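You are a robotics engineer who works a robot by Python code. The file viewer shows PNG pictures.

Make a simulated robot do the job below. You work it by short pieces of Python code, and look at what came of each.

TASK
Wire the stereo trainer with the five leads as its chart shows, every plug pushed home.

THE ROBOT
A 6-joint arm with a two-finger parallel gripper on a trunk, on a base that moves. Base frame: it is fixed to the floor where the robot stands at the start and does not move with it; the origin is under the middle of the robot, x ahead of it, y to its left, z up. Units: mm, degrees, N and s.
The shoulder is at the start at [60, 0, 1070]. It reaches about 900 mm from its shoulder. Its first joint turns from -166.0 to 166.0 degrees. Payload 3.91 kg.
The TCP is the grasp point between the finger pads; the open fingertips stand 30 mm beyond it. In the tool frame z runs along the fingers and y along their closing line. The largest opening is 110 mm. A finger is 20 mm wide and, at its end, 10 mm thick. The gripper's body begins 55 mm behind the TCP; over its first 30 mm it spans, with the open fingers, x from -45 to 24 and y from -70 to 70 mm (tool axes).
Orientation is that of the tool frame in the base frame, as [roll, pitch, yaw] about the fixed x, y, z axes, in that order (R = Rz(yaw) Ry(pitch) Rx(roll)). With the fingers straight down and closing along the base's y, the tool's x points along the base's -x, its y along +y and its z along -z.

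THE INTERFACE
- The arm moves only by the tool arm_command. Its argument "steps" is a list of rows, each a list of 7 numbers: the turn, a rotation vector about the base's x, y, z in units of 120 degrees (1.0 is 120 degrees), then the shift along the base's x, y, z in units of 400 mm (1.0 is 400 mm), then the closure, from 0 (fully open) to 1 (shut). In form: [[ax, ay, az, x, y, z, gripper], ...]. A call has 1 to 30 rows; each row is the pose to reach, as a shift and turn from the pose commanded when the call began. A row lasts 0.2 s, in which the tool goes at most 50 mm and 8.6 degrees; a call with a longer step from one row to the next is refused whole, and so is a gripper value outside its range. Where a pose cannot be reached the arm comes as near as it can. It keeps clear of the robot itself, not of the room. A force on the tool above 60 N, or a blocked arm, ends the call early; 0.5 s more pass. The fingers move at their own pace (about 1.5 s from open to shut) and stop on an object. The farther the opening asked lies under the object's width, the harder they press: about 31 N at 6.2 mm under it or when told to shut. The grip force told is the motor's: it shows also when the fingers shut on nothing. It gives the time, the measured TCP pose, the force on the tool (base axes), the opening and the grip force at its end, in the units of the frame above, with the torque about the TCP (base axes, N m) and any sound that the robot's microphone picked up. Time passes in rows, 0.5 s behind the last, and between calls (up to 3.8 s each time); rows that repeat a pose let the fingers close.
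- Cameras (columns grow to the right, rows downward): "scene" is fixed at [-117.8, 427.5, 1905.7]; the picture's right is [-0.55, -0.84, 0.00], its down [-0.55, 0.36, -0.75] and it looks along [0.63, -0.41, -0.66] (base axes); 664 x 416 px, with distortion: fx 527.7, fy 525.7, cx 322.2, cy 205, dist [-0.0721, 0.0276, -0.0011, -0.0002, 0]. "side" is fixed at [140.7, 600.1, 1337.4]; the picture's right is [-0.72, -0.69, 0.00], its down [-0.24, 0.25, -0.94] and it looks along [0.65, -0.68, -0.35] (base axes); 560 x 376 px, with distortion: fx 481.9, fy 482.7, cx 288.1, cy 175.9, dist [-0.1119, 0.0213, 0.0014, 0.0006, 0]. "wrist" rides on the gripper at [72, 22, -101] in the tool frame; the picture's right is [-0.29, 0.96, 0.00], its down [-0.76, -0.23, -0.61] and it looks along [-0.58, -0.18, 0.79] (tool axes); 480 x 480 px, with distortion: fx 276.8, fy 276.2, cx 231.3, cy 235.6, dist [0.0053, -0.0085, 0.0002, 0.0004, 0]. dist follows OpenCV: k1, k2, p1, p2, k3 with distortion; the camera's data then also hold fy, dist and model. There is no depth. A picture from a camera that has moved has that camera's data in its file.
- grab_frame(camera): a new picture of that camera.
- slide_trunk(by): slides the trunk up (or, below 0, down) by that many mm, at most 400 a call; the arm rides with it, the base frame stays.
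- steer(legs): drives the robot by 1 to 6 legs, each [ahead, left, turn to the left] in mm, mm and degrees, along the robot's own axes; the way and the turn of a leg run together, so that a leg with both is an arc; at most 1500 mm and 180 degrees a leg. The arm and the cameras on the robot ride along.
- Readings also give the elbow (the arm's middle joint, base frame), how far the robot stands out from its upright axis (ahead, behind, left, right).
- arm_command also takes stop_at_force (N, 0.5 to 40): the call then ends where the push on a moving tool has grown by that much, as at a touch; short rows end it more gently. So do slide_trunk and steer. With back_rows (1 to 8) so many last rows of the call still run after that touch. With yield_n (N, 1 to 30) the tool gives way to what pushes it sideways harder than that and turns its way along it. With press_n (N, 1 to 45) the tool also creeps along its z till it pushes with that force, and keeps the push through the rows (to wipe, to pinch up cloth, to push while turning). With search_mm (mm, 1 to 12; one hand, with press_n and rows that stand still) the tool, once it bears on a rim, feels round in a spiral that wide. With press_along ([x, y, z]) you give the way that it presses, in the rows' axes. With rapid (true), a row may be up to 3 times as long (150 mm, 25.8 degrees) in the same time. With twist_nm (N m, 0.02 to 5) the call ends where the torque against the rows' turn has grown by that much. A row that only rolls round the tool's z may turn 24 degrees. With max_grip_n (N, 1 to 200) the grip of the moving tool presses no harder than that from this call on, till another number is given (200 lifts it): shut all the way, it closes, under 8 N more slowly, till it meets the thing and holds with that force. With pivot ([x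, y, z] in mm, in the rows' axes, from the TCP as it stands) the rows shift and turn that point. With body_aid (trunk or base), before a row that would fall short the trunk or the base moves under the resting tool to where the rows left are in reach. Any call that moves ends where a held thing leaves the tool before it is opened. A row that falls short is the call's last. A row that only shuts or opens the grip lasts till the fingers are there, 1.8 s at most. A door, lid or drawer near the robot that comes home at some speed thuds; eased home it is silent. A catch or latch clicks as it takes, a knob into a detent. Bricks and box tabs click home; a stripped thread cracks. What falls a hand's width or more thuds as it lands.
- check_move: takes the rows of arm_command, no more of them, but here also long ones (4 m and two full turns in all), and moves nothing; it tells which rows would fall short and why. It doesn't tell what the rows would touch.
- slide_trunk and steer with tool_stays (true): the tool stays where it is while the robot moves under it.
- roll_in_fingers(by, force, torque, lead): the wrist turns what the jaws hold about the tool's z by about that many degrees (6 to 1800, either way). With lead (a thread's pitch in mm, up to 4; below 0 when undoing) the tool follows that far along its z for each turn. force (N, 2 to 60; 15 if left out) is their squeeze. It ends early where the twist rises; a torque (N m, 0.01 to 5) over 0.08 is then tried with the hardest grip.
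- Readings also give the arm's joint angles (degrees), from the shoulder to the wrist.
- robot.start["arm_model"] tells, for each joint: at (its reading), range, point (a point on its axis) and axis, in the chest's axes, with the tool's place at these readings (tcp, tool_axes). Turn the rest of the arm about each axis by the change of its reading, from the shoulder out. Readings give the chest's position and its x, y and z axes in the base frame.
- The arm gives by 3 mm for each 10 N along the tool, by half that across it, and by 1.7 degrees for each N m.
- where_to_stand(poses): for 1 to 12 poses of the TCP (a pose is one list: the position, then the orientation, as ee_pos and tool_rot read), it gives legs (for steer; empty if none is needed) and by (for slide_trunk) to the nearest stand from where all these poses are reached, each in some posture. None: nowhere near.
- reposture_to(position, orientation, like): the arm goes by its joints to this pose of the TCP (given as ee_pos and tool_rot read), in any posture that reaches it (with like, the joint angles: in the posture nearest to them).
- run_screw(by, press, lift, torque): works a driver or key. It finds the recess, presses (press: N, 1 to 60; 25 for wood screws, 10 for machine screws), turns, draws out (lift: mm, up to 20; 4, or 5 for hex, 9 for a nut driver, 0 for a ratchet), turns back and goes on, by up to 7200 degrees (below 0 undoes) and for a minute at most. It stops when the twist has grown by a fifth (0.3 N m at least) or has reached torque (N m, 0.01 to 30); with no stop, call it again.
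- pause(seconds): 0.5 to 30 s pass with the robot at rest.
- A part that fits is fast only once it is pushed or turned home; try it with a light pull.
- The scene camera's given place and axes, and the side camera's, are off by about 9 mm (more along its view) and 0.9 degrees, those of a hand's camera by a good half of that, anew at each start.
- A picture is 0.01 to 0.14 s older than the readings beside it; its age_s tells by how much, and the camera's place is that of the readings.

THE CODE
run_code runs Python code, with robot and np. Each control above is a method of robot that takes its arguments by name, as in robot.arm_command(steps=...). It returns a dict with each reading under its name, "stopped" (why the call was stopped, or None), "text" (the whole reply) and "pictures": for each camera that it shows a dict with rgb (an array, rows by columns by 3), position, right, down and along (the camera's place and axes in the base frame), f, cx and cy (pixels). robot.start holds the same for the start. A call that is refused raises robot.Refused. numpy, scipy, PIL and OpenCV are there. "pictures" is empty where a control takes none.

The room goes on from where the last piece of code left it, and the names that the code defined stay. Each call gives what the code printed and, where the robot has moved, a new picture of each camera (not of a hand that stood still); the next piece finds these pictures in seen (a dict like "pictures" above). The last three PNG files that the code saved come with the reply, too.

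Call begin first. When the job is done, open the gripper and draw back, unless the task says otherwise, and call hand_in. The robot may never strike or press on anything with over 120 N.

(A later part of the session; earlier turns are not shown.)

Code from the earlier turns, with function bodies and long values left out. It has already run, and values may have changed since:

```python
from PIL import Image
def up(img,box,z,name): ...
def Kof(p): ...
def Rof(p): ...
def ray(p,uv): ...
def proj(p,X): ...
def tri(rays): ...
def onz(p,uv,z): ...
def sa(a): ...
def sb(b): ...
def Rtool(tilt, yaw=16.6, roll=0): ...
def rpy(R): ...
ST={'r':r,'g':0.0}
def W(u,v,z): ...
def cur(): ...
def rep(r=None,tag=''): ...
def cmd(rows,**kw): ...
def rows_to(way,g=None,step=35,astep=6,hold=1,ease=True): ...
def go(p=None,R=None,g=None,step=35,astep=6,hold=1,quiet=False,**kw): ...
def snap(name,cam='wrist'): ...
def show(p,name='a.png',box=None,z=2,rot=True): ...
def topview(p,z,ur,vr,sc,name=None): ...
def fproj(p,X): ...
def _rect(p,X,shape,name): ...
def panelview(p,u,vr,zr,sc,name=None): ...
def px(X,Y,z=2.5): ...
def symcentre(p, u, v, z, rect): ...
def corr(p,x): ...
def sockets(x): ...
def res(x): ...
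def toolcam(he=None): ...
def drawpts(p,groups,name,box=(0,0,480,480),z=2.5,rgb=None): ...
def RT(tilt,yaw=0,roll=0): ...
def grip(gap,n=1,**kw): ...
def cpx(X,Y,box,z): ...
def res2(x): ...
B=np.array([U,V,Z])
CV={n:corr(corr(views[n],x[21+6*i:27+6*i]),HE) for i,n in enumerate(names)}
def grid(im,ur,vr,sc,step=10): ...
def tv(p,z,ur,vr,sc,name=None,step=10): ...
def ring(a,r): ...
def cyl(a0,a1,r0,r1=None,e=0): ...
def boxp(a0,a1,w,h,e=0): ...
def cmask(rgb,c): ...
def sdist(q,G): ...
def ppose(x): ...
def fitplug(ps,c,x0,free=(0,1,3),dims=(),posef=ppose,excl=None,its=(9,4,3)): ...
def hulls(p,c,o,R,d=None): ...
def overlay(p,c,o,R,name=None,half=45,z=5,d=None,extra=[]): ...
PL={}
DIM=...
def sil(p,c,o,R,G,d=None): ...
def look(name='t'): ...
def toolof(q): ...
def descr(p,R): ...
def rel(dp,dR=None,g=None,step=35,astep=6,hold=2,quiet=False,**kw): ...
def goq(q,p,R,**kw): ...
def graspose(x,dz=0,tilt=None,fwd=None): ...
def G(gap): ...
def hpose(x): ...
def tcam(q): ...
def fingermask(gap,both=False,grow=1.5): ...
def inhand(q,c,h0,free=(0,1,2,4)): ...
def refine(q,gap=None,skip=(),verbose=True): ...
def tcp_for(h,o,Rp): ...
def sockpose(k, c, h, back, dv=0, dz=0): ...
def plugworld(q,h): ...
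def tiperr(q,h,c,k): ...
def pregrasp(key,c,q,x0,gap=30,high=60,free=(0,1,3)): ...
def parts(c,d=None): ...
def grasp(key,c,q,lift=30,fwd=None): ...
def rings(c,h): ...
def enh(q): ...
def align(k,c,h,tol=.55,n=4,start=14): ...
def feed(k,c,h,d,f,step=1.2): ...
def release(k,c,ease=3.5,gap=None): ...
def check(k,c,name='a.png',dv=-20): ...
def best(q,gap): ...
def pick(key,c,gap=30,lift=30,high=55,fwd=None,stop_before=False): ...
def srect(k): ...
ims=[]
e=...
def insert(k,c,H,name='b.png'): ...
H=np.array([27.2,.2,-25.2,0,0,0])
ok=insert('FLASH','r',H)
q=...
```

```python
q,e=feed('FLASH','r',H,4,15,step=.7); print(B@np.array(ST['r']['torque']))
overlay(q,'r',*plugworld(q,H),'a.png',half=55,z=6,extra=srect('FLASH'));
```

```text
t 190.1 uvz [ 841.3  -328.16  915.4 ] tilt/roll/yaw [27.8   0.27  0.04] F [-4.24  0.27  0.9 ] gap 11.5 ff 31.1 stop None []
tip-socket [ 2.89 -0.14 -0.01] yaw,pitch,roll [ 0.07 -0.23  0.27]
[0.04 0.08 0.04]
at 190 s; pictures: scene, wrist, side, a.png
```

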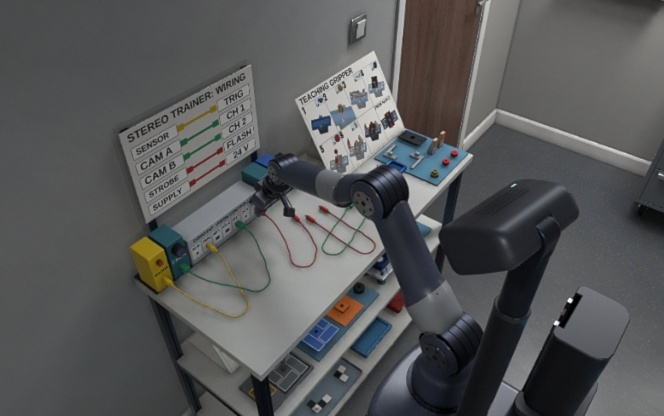

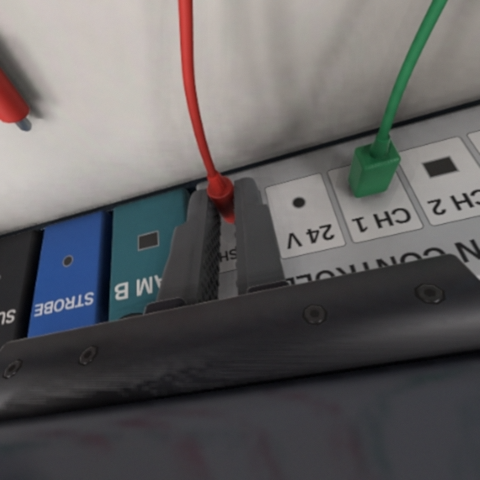

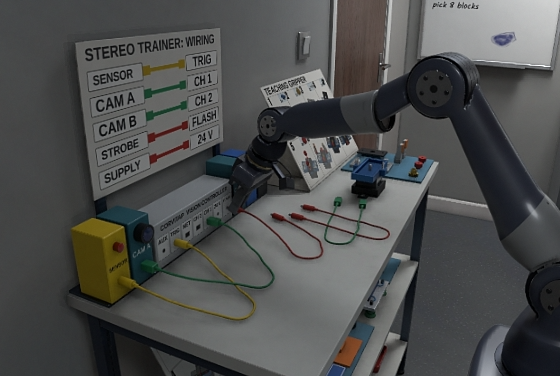

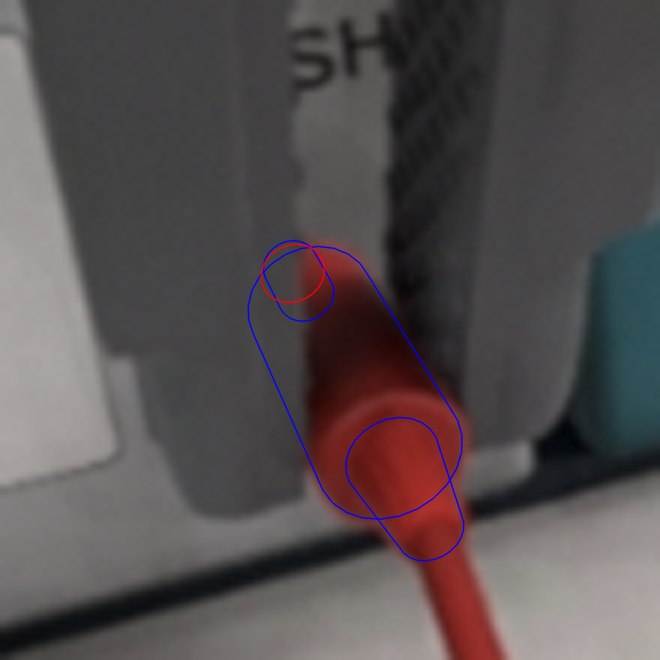

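```python
q,e=feed('FLASH','r',H,9-e[0]+4,20,step=1)
if 'snap' in ST['r']['text'] and e[0]>8.2:
    release('FLASH','r',ease=4.5); q=check('FLASH','r')
    r=go(W(740,-440,985),RT(-3),hold=4); q=refine(look('j8'))
    tv(q,856,(600,850),(-600,-300),4.4,'c.png',20)
```

```text
t 192.6 uvz [ 847.56 -327.43  915.2 ] tilt/roll/yaw [27.1   0.18 -0.01] F [-13.14   2.34   0.  ] gap 11.5 ff 31.3 stop None ['heard: snap']
tip-socket [ 9.87 -0.06 -0.04] yaw,pitch,roll [ 0.03 -0.87  0.26]
 t 193.5 uvz [ 847.25 -327.43  914.7 ] tilt/roll/yaw [27.8   0.35  0.09] F [-0.94  0.95  0.5 ] gap 11.5 ff 31.0 stop None []
 t 195.4 uvz [ 834.94 -328.22  938.7 ] tilt/roll/yaw [28.    0.18 -0.51] F [-0.   -0.32  0.6 ] gap 18.4 ff 0.0 stop None []
 t 197.9 uvz [ 793.58 -349.06  965.4 ] tilt/roll/yaw [-2.9  0.  -0.1] F [1.2  0.44 0.4 ] gap 110.0 ff 0.1 stop None []
refine [('24V', -1.04, -1.04), ('CAMB', -1.48, -1.15), ('STROBE', -1.68, -1.26)] shift [0.51 1.08 0.34] res 0.06
 t 199.6 uvz [ 741.57 -441.26  983.8 ] tilt/roll/yaw [-2.9 -0.  -0. ] F [0.1  0.28 0.  ] gap 110.0 ff 0.0 stop None []
no sockets
at 200 s; pictures: scene, wrist, side, a.png, c.png
```

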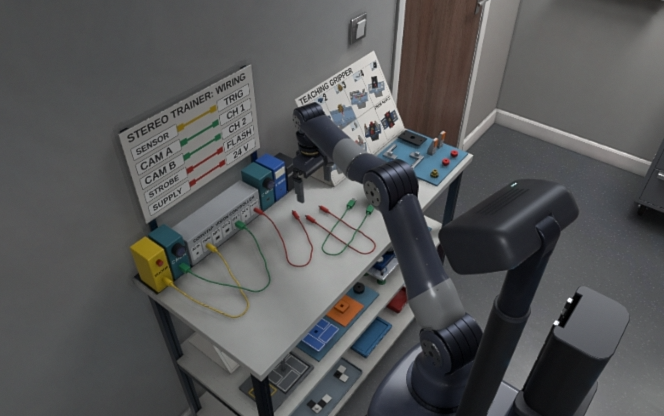

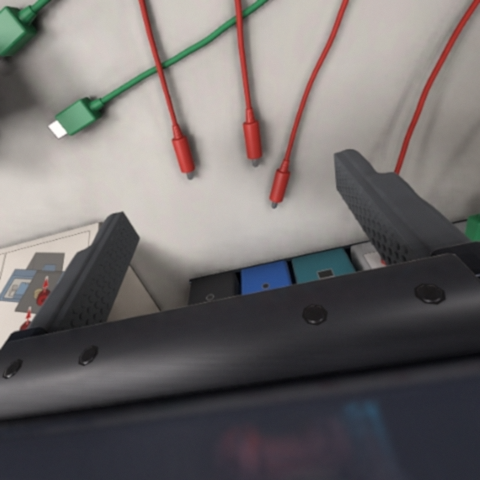

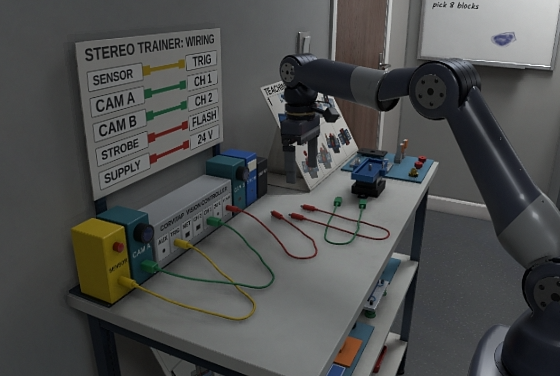

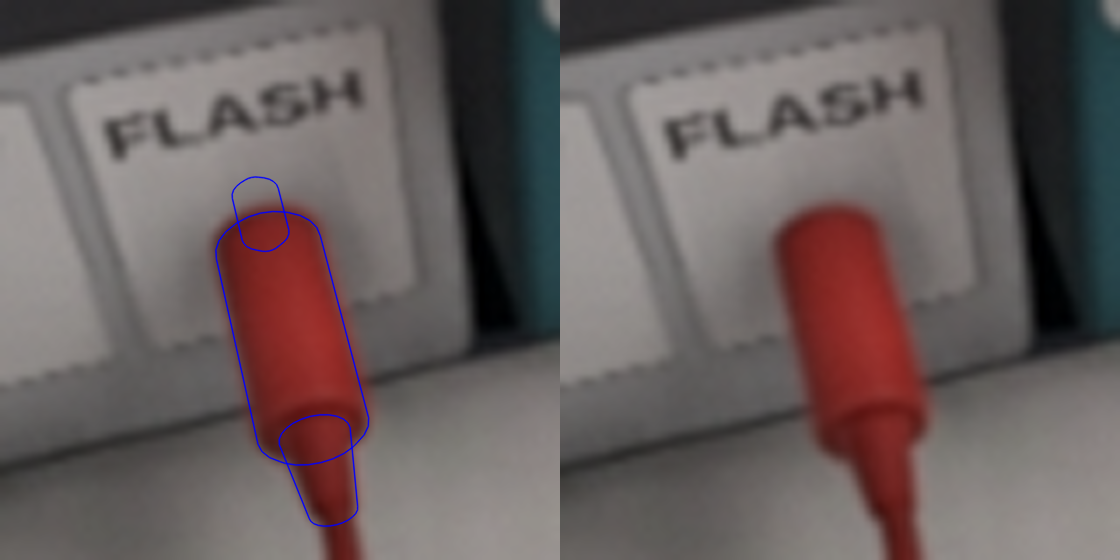

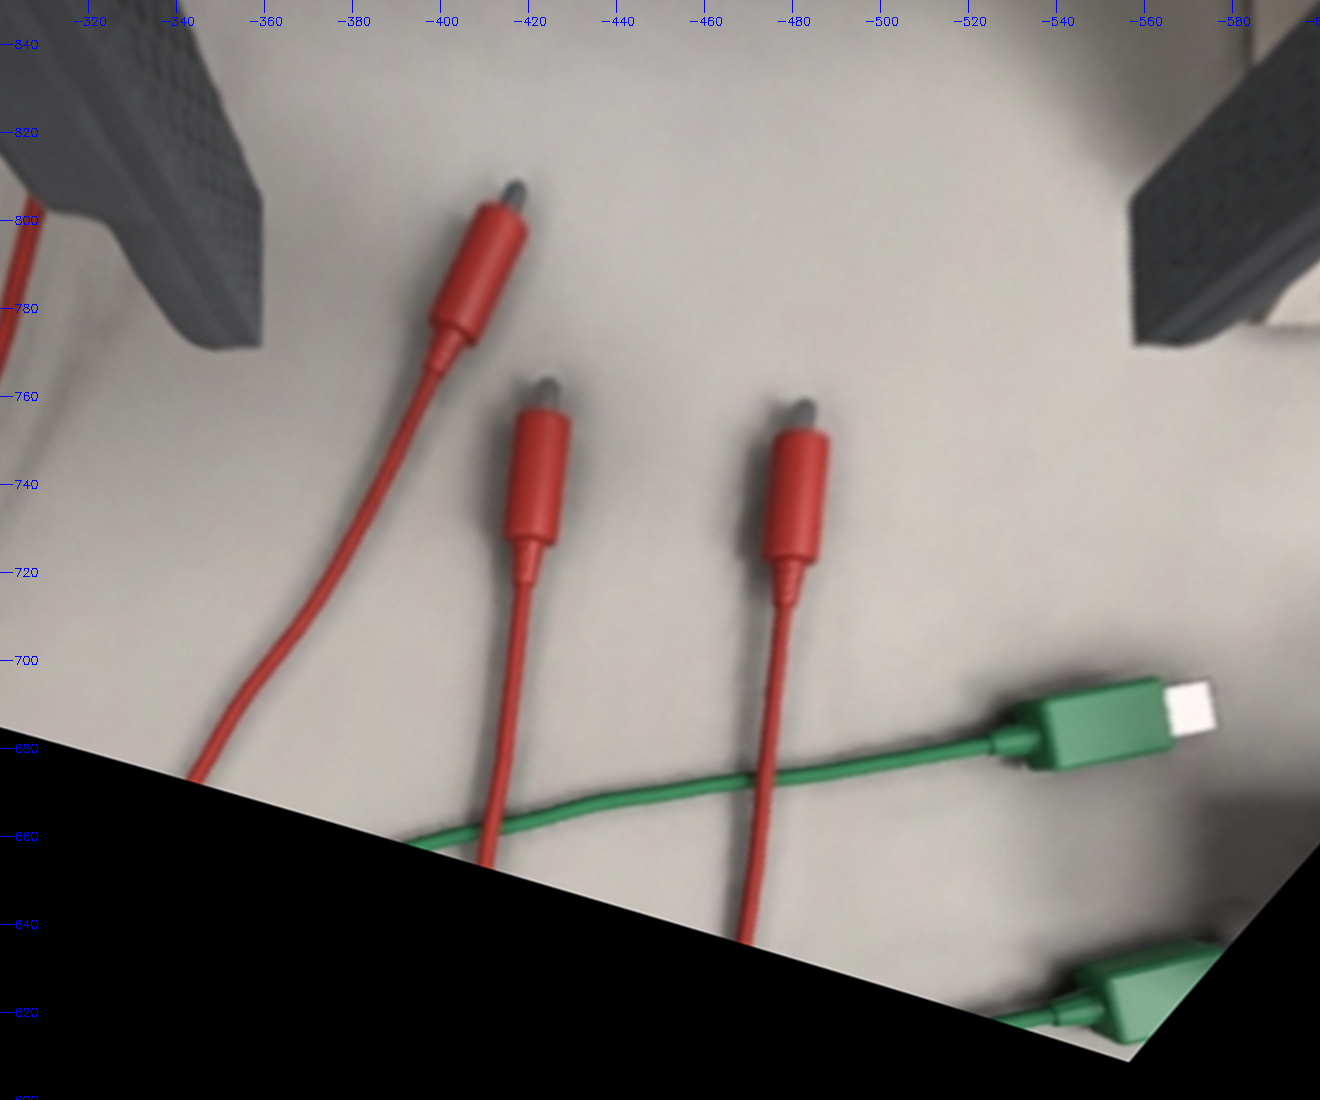

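```python
x,d,e=fitplug([q],'r',PL['r3'],its=(5,3)); print(x,e)
h=pick('r3','r',gap=25,lift=45)
```

```text
[ 755.07 -423.49  856.1    -7.03    0.      0.  ] 0.05474113486744503
near [ 756.22 -423.53  856.1    -6.92    0.      0.  ] 0.104 top [ 756.65 -423.38  856.1    -6.48    0.      0.  ]
no sockets
 t 206.0 uvz [ 730.86 -419.89  881.6 ] tilt/roll/yaw [28.1   0.09 -6.65] F [0.07 0.51 0.5 ] gap 24.9 ff 0.0 stop None []
 t 207.0 uvz [ 730.89 -419.8   881.1 ] tilt/roll/yaw [28.    0.09 -6.35] F [-0.48 -0.47  0.4 ] gap 11.2 ff 30.7 stop None []
no sockets
expected in hand [ 25.87  -0.28 -25.03] [-0.17 -0.04 -0.14]
 t 208.7 uvz [ 729.91 -420.52  926.6 ] tilt/roll/yaw [28.    0.09 -6.35] F [-0.25  0.51  0.4 ] gap 11.2 ff 30.1 stop None []
inhand [ 25.87   0.   -25.23   0.    -0.04   0.  ] 0.211
at 209 s; pictures: scene, wrist, side, a.png, b.png
```

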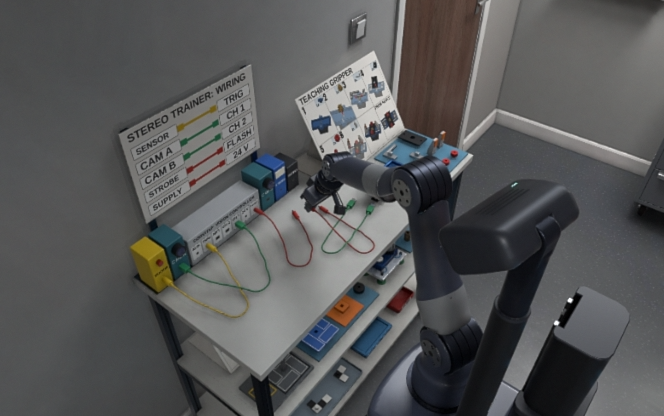

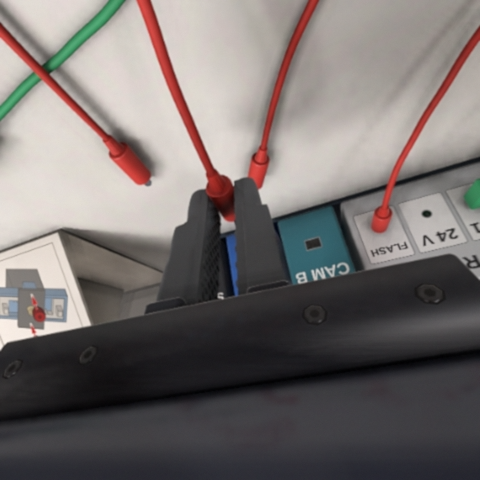

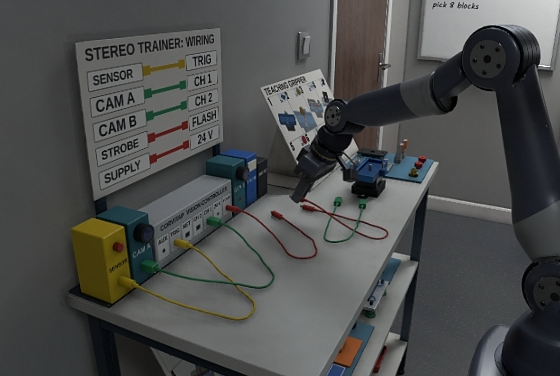

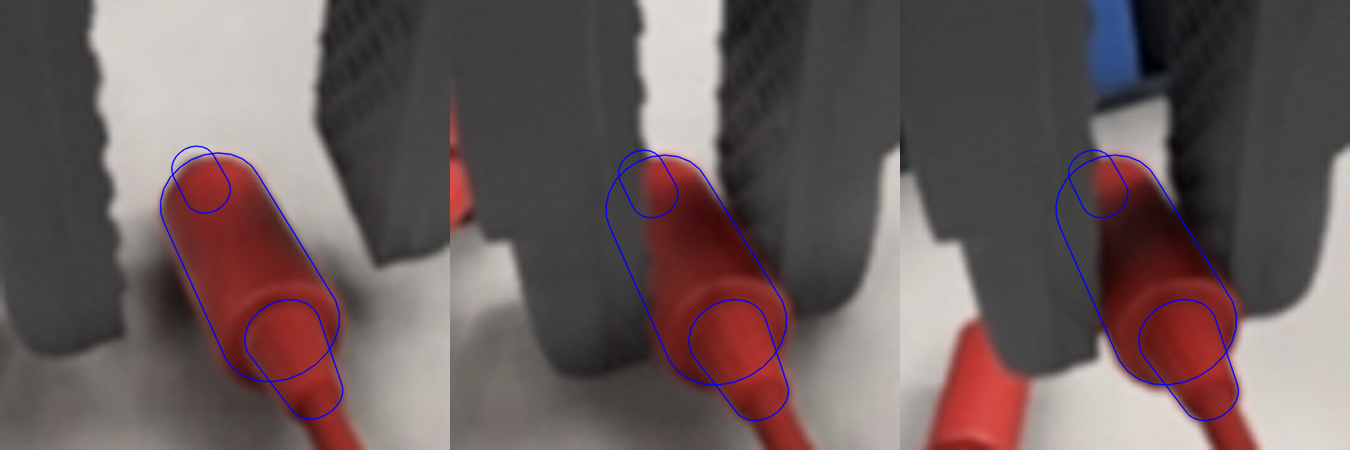

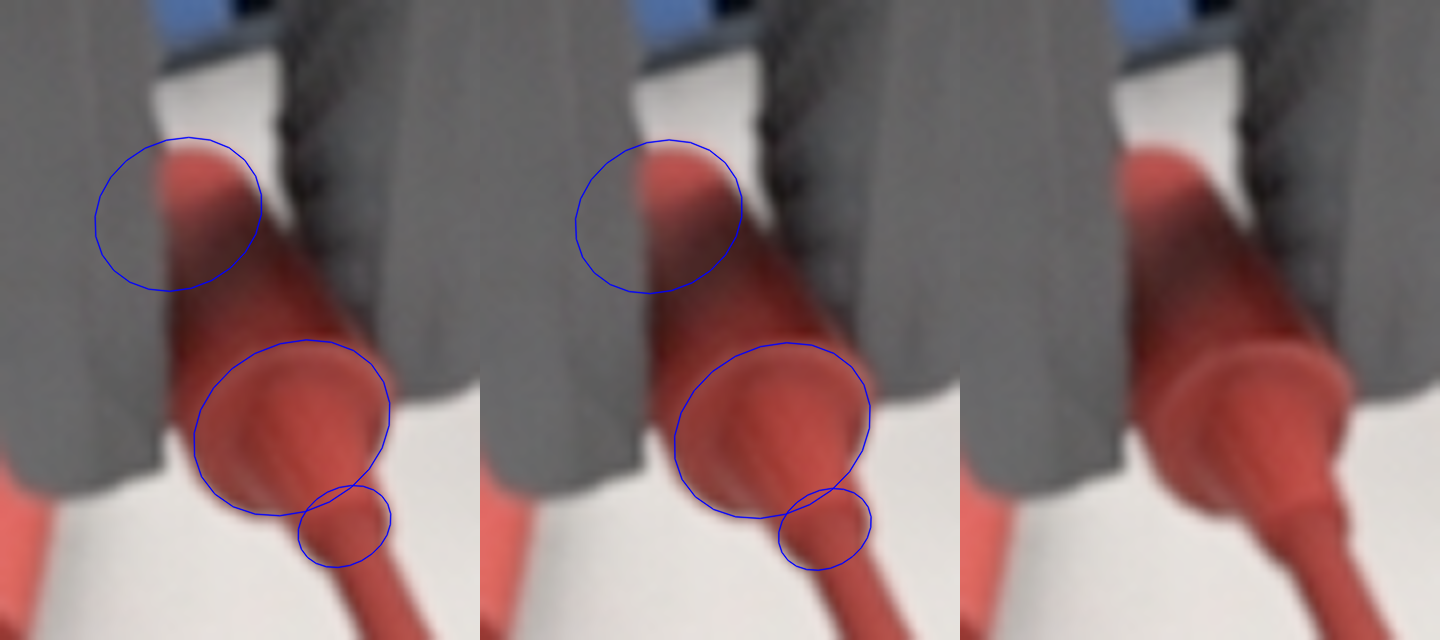

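```python
H=np.array([25.6,.2,-25.3,0,0,0])
r=go(W(790,-390,940),RT(28),step=8,hold=0)
r=go(W(815,-291,940),RT(28),step=8,hold=2)
```

```text
t 211.1 uvz [ 790.83 -389.31  939.  ] tilt/roll/yaw [28.   -0.18  0.01] F [ 0.6 -0.1  0.4] gap 11.2 ff 31.1 stop None []
 t 214.2 uvz [ 814.53 -291.54  940.4 ] tilt/roll/yaw [28.   -0.18 -0.09] F [-0.28  0.1  -0.3 ] gap 11.2 ff 31.1 stop None []
at 214 s; pictures: scene, wrist, side
```

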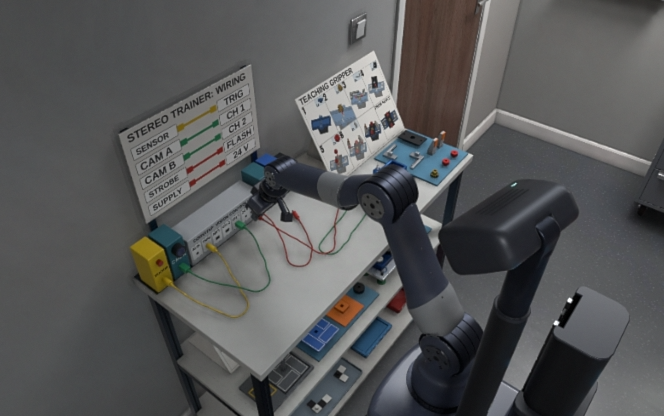

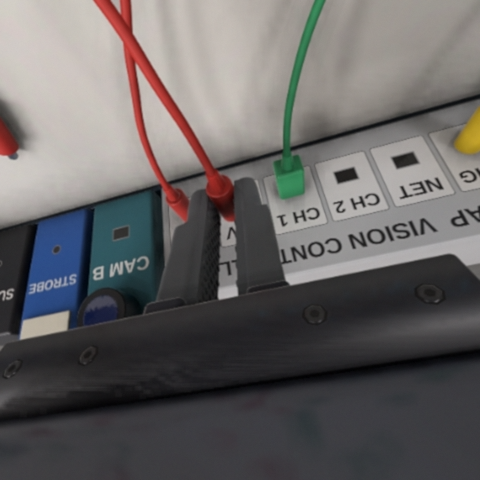

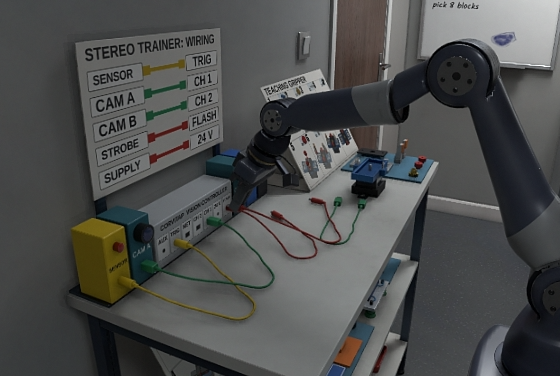

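```python
def insert(k,c,H,name='b.png'):
    pl=DIM[c]['pl']
    out=align(k,c,H,tol=.45)
    if out is None: return False
    q,e=out
    im=overlay(q,c,*plugworld(q,H),None,half=55,z=6,extra=srect(k))
    q,e=feed(k,c,H,-e[0]+4.5,13,step=1)
    ok=False
    if e[0]>1.8:
        snap1='snap' in ST['r']['text']
        q,e=feed(k,c,H,pl-e[0]+4.2,20,step=1)
        ok=(snap1 or 'snap' in ST['r']['text']) and e[0]>pl-.8
    Image.fromarray(np.hstack([im,overlay(q,c,*plugworld(q,H),None,half=55,z=6,extra=srect(k))])).save(name)
    print('seated',ok); return ok
ok=insert('24V','r',H)
if ok:
    release('24V','r',ease=4.5); q=check('24V','r')
    r=go(W(690,-430,1010),RT(-3),hold=4); q=look('j9')
    tv(q,855,(540,850),(-620,-240),3.4,'c.png',20)
```

```text
t 215.5 uvz [ 827.43 -291.47  915.3 ] tilt/roll/yaw [27.9   0.18  0.09] F [-0.03  0.54 -0.4 ] gap 11.2 ff 30.6 stop None []
tip-socket [-12.41   0.07   0.25] yaw,pitch,roll [-0.01 -0.05  0.23]
tip-socket [-8.95  0.47  0.13] yaw,pitch,roll [-0.   -0.1   0.24]
tip-socket [-6.62  0.63  0.16] yaw,pitch,roll [-0.03 -0.09  0.23]
tip-socket [-5.03  0.1   0.2 ] yaw,pitch,roll [-0.02 -0.07  0.23]
 t 221.3 uvz [ 843.75 -291.3   914.5 ] tilt/roll/yaw [27.6   0.27  0.04] F [-3.22  1.09  0.3 ] gap 11.2 ff 31.5 stop None []
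tip-socket [ 3.18 -0.12  0.17] yaw,pitch,roll [ 0.1  -0.29  0.32]
 t 223.7 uvz [ 849.41 -290.79  915.1 ] tilt/roll/yaw [27.1   0.18 -0.11] F [-9.99  0.11  0.6 ] gap 11.2 ff 30.9 stop None ['heard: snap']
tip-socket [ 9.95 -0.06  0.02] yaw,pitch,roll [ 0.01 -0.72  0.29]
seated True
 t 224.7 uvz [ 849.22 -290.72  914.8 ] tilt/roll/yaw [27.9   0.27  0.04] F [-1.16  1.24 -0.7 ] gap 11.2 ff 30.8 stop None []
 t 226.7 uvz [ 836.88 -291.61  940.3 ] tilt/roll/yaw [28.1  -0.18  0.01] F [-0.13 -0.06 -0.4 ] gap 18.7 ff 0.0 stop None []
 t 229.2 uvz [ 794.74 -309.13  966.6 ] tilt/roll/yaw [-3.   -0.2  -0.09] F [-0.06  0.13  0.5 ] gap 110.0 ff 0.1 stop None []
refine [('CAMB', 1.29, 0.04)] shift [-0.23 -0.94  0.22] res 0.03
 t 231.1 uvz [ 691.51 -429.17 1010.4 ] tilt/roll/yaw [-2.9  0.  -0. ] F [ 0.25 -0.19  0.3 ] gap 110.0 ff 0.0 stop None []
at 231 s; pictures: scene, wrist, side, b.png, a.png, c.png
```

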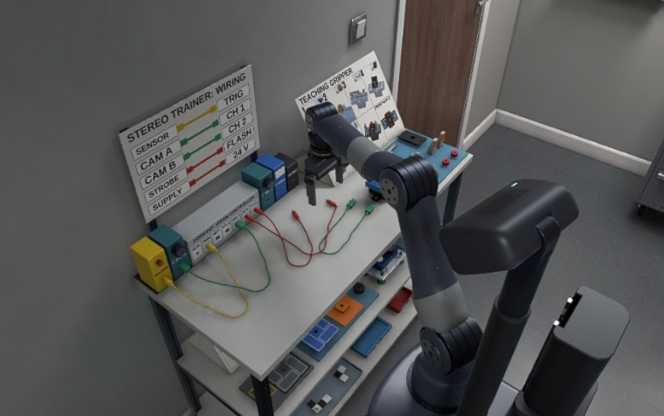

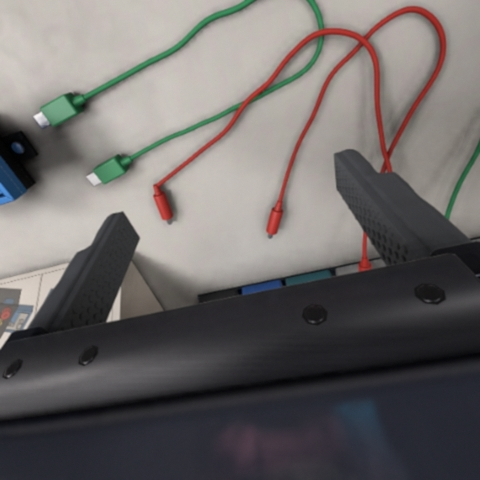

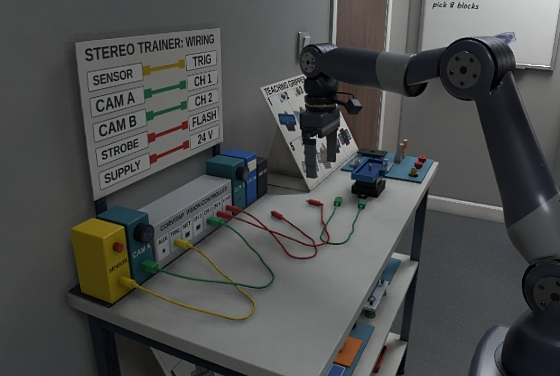

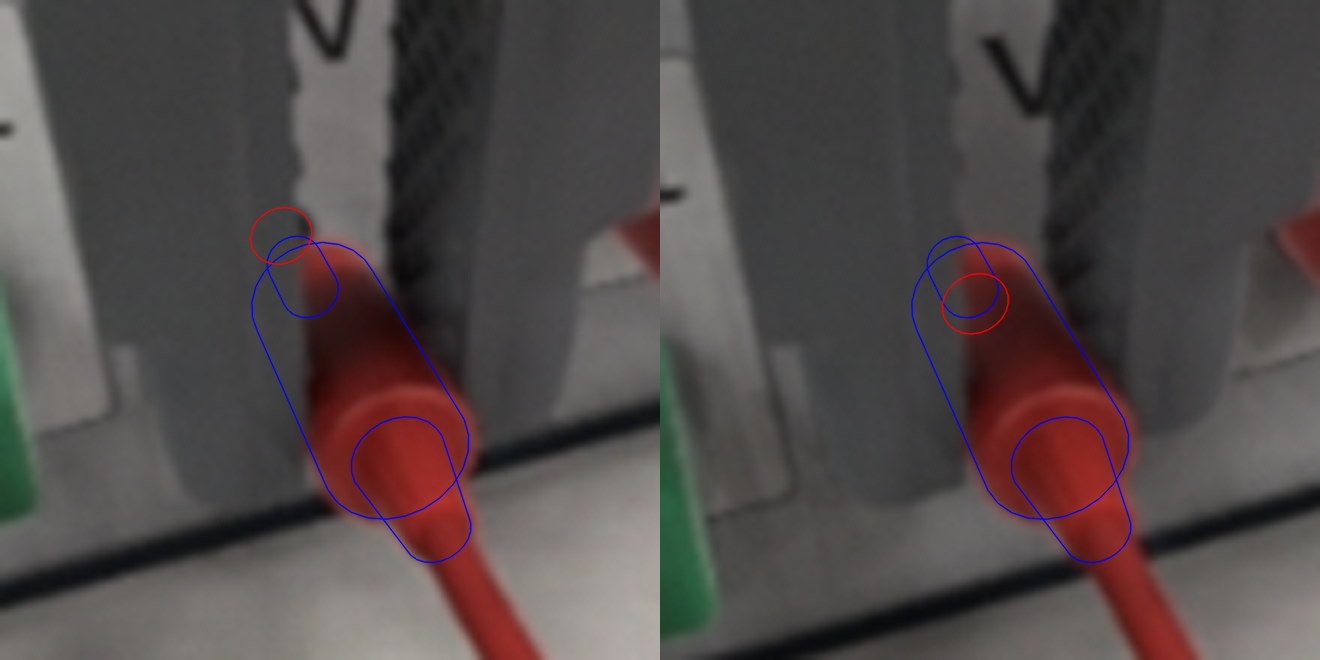

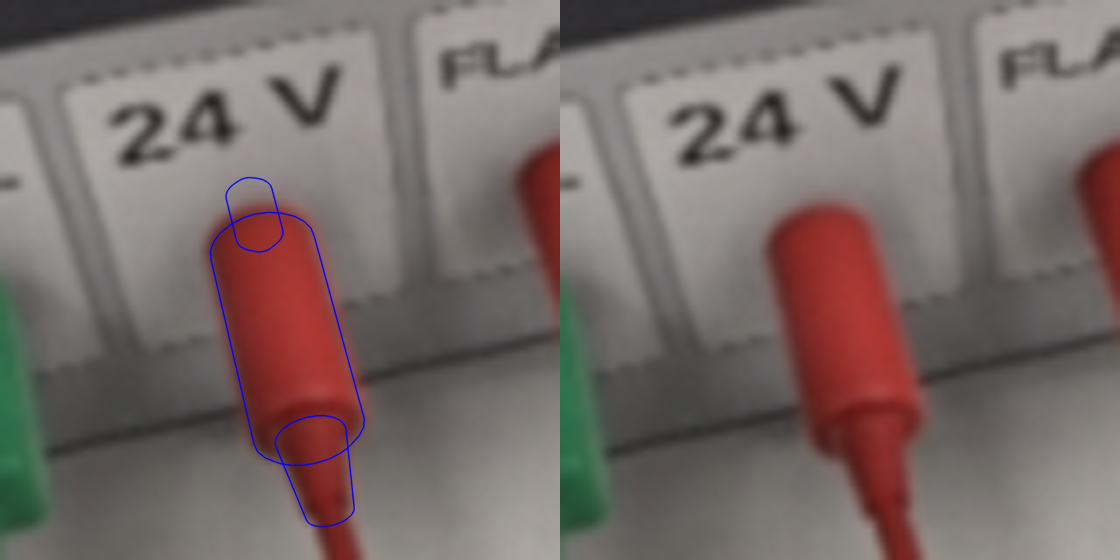

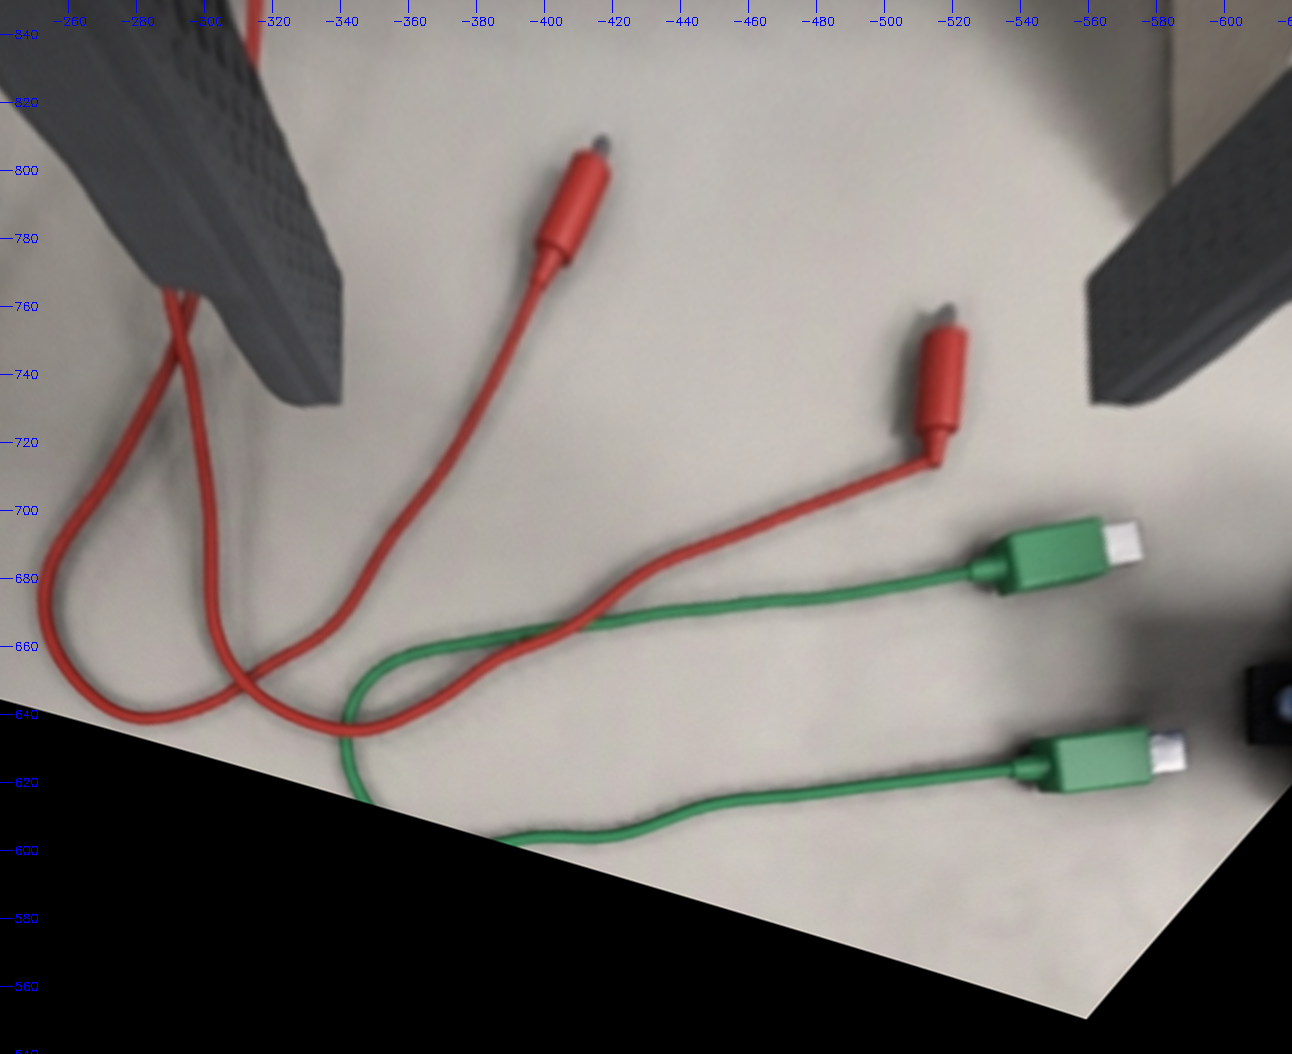

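```python
X,e=tri([ray(CV['s3'],px(655,645)),ray(CV['k3'],px(1192,707))]);print('board corner',B@X,e)
for n,qq in (('s3',(626,455)),('k3',(1110,420))):
    o,d=ray(CV[n],px(*qq));o=B@o;d=B@d;print(n,o+d*((B@X)[1]-o[1])/d[1])
r=go(W(680,-540,1020),RT(-3),hold=4); q=look('j10'); show(q,'a.png',z=2.5)
r=go(W(775,-465,965),RT(0),hold=4); q=refine(look('j11'))
PL['r2']=np.array([801,-414,856.1,-28,0,0]);PL['r4']=np.array([751,-517.5,856.1,-5,0,0])
ims=[]
for k in('r2','r4'):
    x,d,e=fitplug([q],'r',PL[k],excl=[fingermask(110,True)]); print(k,x,e); PL[k]=x; ims.append(overlay(q,'r',*ppose(x),half=40,z=7))
Image.fromarray(np.hstack(ims)).save('c.png')
```

```text
board corner [ 780.86 -586.49  850.37] [0.36, 0.36]
s3 [ 818.49 -586.49  922.82]
k3 [ 820.8  -586.49  935.41]
 t 232.8 uvz [ 677.79 -542.98 1017.8 ] tilt/roll/yaw [-3.    0.3  -0.12] F [-1.02 -0.82  0.6 ] gap 110.0 ff 0.1 stop None []
 t 234.5 uvz [ 775.03 -462.82  966.2 ] tilt/roll/yaw [-0.1  0.   0.1] F [ 0.44 -0.57 -0.5 ] gap 110.0 ff 0.1 stop None []
refine [('CAMB', 0.14, 0.47), ('STROBE', 0.21, 0.37), ('SUPPLY', 0.15, 0.42)] shift [-0.   -0.15 -0.34] res 0.045
r2 [ 801.42 -414.46  856.1   -25.1     0.      0.  ] 0.05494950905793937
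r4 [ 751.8  -517.22  856.1    -5.46    0.      0.  ] 0.057356100074885674
at 235 s; pictures: scene, wrist, side, a.png, c.png
```

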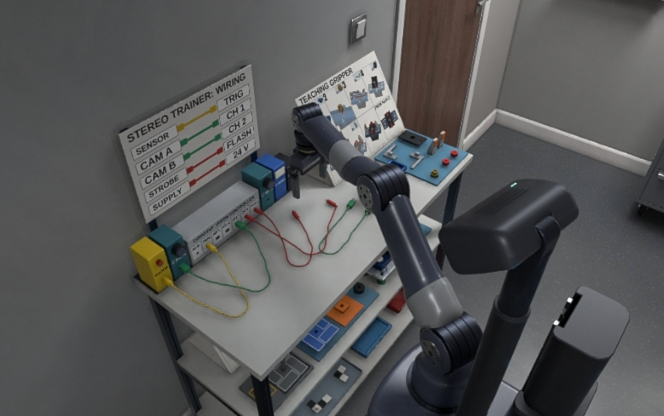

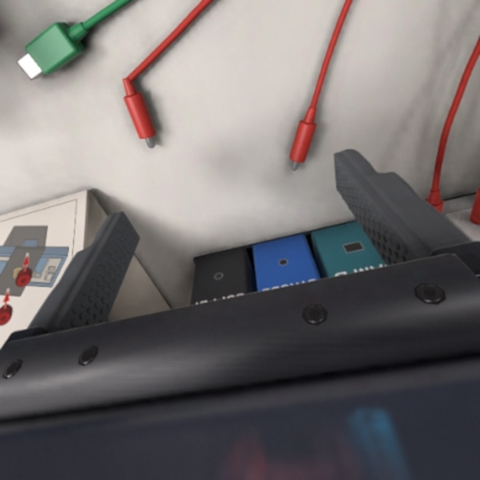

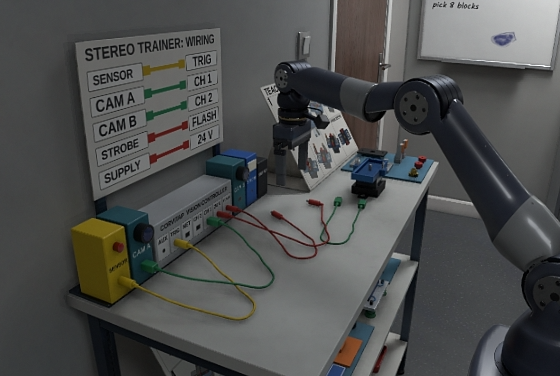

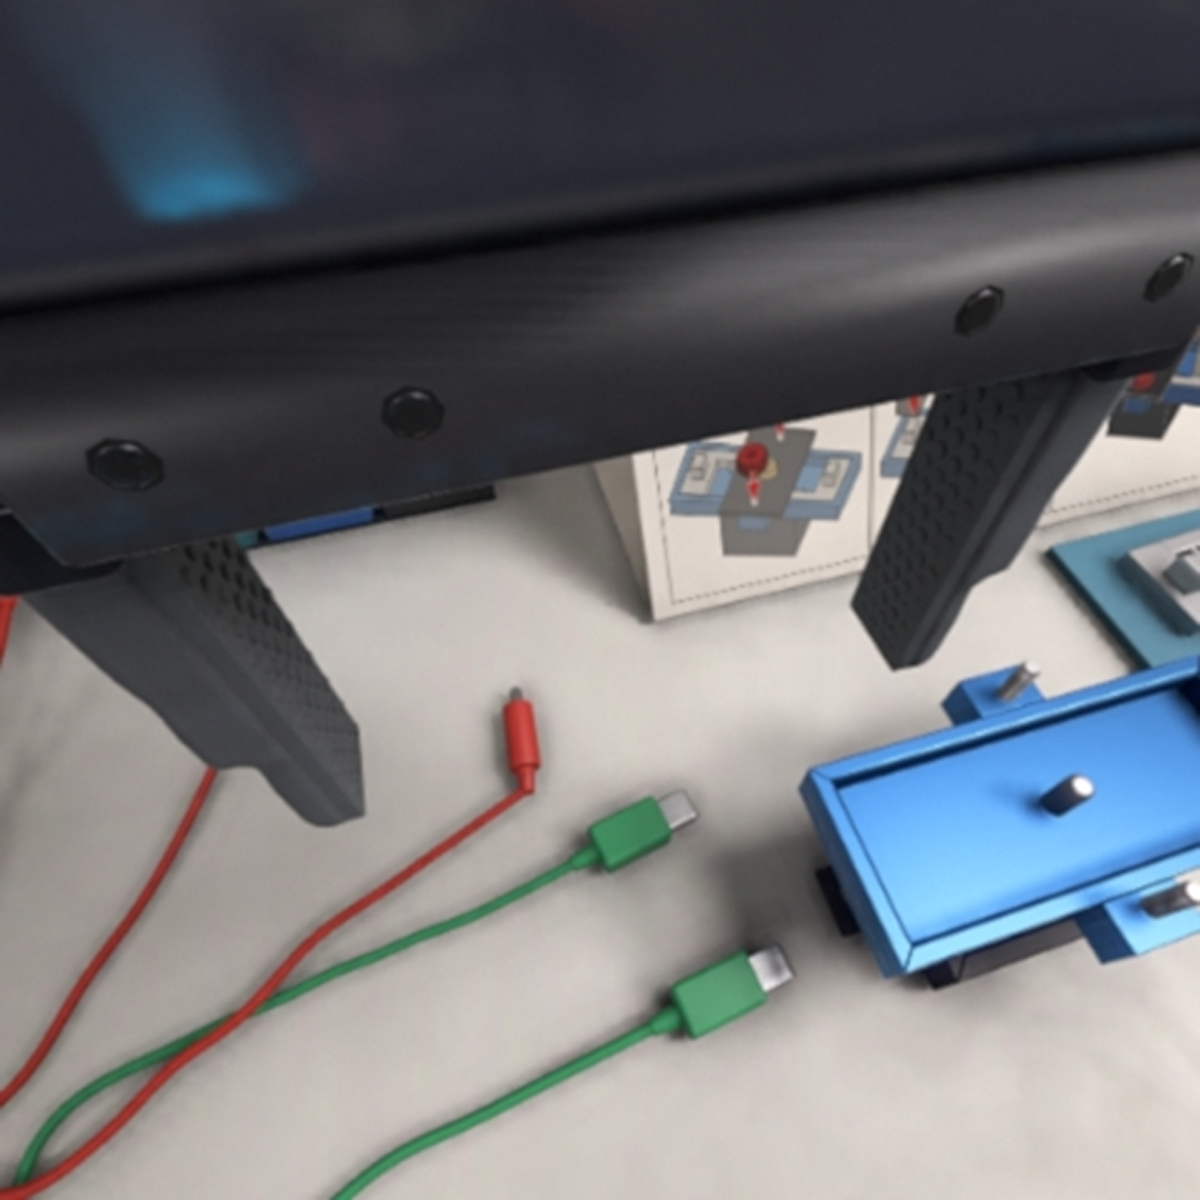

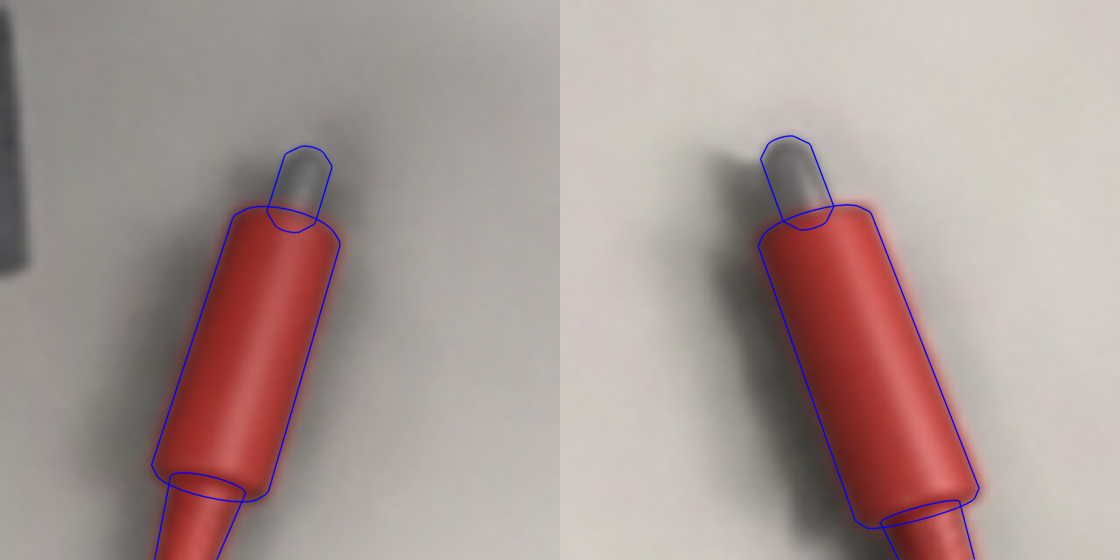

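```python
for a,b in(((862,808),(812,770)),((1005,1062),(912,968)),((1182,820),(1078,787)),((1107,680),(1031,668))):
    X,e=tri([ray(CV['s3'],px(*a)),ray(CV['j10'],px(*b))]);print(B@X,e)
h=pick('r2','r',gap=26,lift=30)
```

```text
[ 672.41 -600.    918.31] [0.63, 0.63]
[ 615.   -603.52  911.55] [0.46, 0.46]
[ 643.19 -667.34  926.9 ] [0.05, 0.05]
[ 679.51 -674.66  931.18] [0.1, 0.1]
near [ 801.53 -414.63  856.1   -25.04    0.      0.  ] 0.104 top [ 801.42 -414.46  856.1   -25.1     0.      0.  ]
no sockets
 t 240.9 uvz [ 777.2  -403.38  880.2 ] tilt/roll/yaw [ 27.8   0.  -25.2] F [ 0.57 -0.19 -0.1 ] gap 26.3 ff 0.1 stop None []
 t 241.6 uvz [ 777.61 -403.1   880.2 ] tilt/roll/yaw [ 27.8   -0.09 -25.25] F [-0.47  0.48  2.7 ] gap 11.1 ff 30.3 stop None []
no sockets
expected in hand [ 26.77  -0.63 -24.84] [ 0.07  0.11 -0.02]
 t 242.9 uvz [ 777.9  -403.19  910.6 ] tilt/roll/yaw [ 27.8   0.  -25.2] F [-0.16 -0.16 -0.3 ] gap 11.1 ff 30.7 stop None []
inhand [ 26.77   0.   -25.22   0.     0.11   0.  ] 0.173
at 243 s; pictures: scene, wrist, side, a.png, b.png
```

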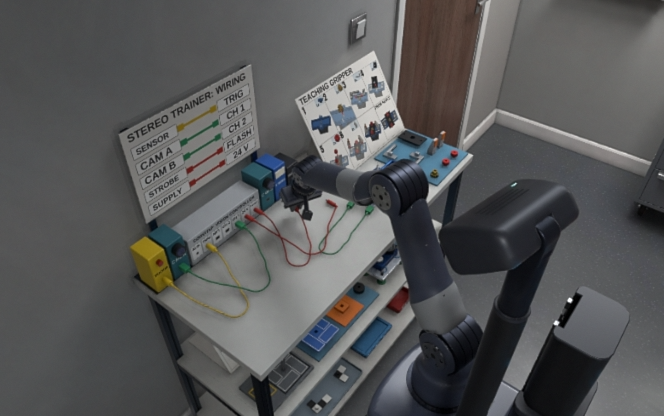

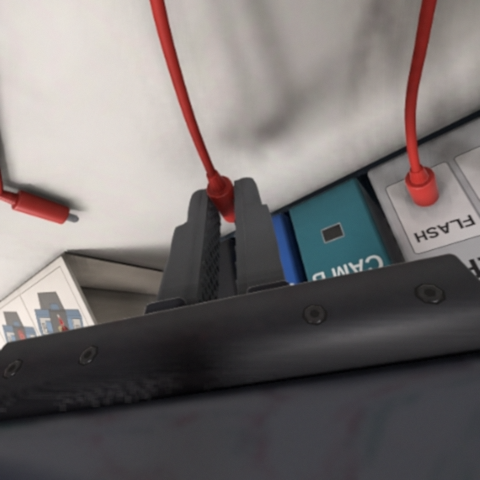

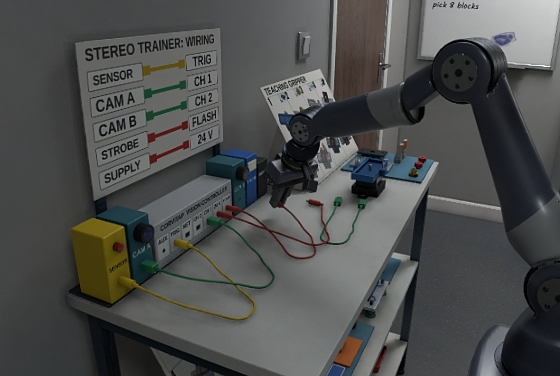

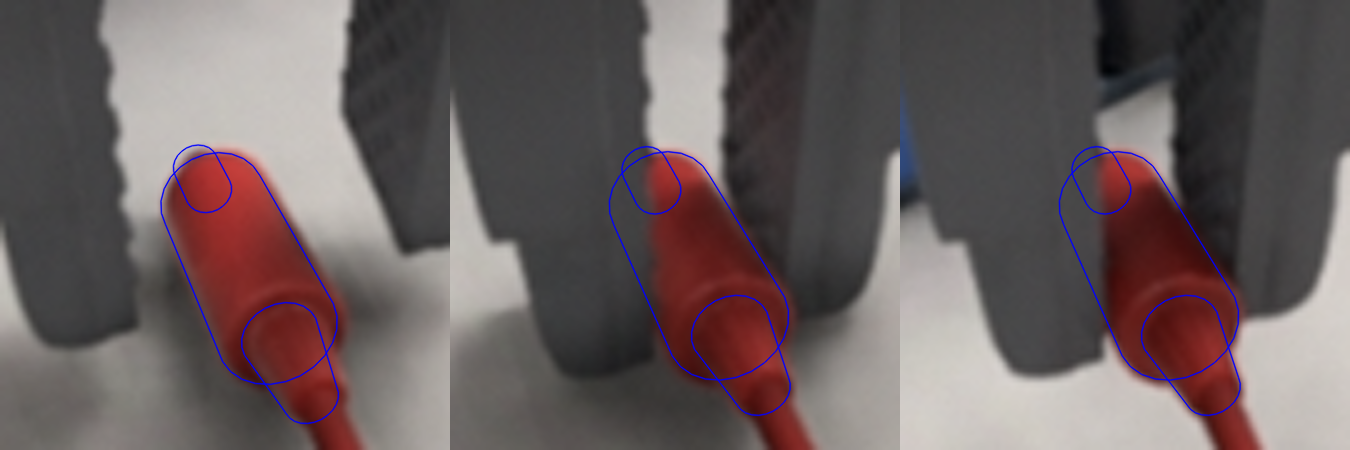

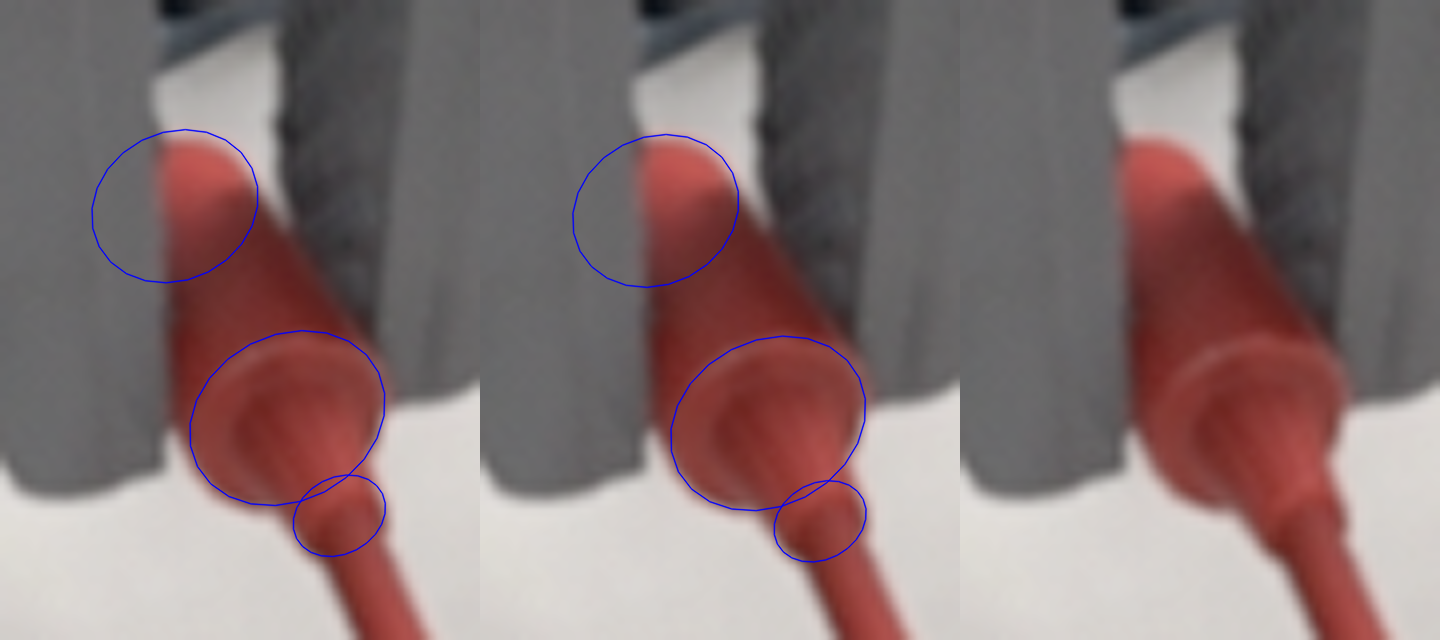

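```python
H=np.array([26.6,.2,-25.2,0,0,0])
r=go(W(795,-430,915),RT(28),step=10,hold=0)
ok=insert('STROBE','r',H)
if ok:
    release('STROBE','r',ease=4.5); q=check('STROBE','r')
    r=go(W(775,-470,965),RT(0),hold=4); q=refine(look('j12'))
    x,d,e=fitplug([q],'r',PL['r4'],excl=[fingermask(110,True)]); print(x,e); PL['r4']=x; overlay(q,'r',*ppose(x),'c.png',half=60,z=6)
```

```text
t 244.3 uvz [ 794.47 -429.39  915.7 ] tilt/roll/yaw [28.   0.  -0.2] F [ 0.16 -0.16  0.1 ] gap 11.1 ff 30.9 stop None []
 t 245.6 uvz [ 824.16 -444.61  914.7 ] tilt/roll/yaw [28.   -0.09  0.35] F [ 0.19  0.25 -0.1 ] gap 11.1 ff 30.8 stop None []
tip-socket [-14.14   0.26  -0.05] yaw,pitch,roll [0.34 0.04 0.09]
tip-socket [-8.01  0.21 -1.08] yaw,pitch,roll [-0.17  0.    0.08]
tip-socket [-5.54  0.07 -0.17] yaw,pitch,roll [-0.31 -0.04  0.  ]
 t 250.4 uvz [ 841.24 -442.48  915.5 ] tilt/roll/yaw [27.8   0.09 -0.15] F [-4.79  2.99 -0.1 ] gap 11.1 ff 31.1 stop None []
tip-socket [ 2.62 -0.14 -0.06] yaw,pitch,roll [-0.09 -0.2   0.21]
 t 252.8 uvz [ 847.4  -444.24  915.1 ] tilt/roll/yaw [27.2   0.18 -0.11] F [-13.2   3.1  -0.4] gap 11.1 ff 31.0 stop None ['heard: snap']
tip-socket [ 9.93 -0.11 -0.05] yaw,pitch,roll [ 0.06 -0.68  0.29]
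seated True
 t 253.9 uvz [ 847.21 -444.18  914.8 ] tilt/roll/yaw [28.    0.09 -0.05] F [-1.95  2.67 -0.3 ] gap 11.1 ff 31.3 stop None []
 t 255.9 uvz [ 836.69 -443.47  941.7 ] tilt/roll/yaw [28.2  -0.35 -0.19] F [ 0.64  0.95 -0.4 ] gap 18.2 ff 0.2 stop None []
 t 258.6 uvz [ 796.15 -462.47  964.8 ] tilt/roll/yaw [-3.3   0.1   0.29] F [ 1.07 -0.57  1.1 ] gap 109.7 ff 0.1 stop None []
refine [('SUPPLY', 0.6, 1.93)] shift [-0.87 -0.13 -0.6 ] res 0.03
 t 259.7 uvz [ 773.95 -469.11  965.2 ] tilt/roll/yaw [0.2 0.1 0. ] F [-0.5  0.7  0.8] gap 109.7 ff 0.0 stop None []
refine [('SUPPLY', 0.1, -0.46)] shift [ 0.16 -0.13  0.2 ] res 0.015
[ 751.54 -516.25  856.1    -5.26    0.      0.  ] 0.05412571670185637
at 260 s; pictures: scene, wrist, side, b.png, a.png, c.png
```

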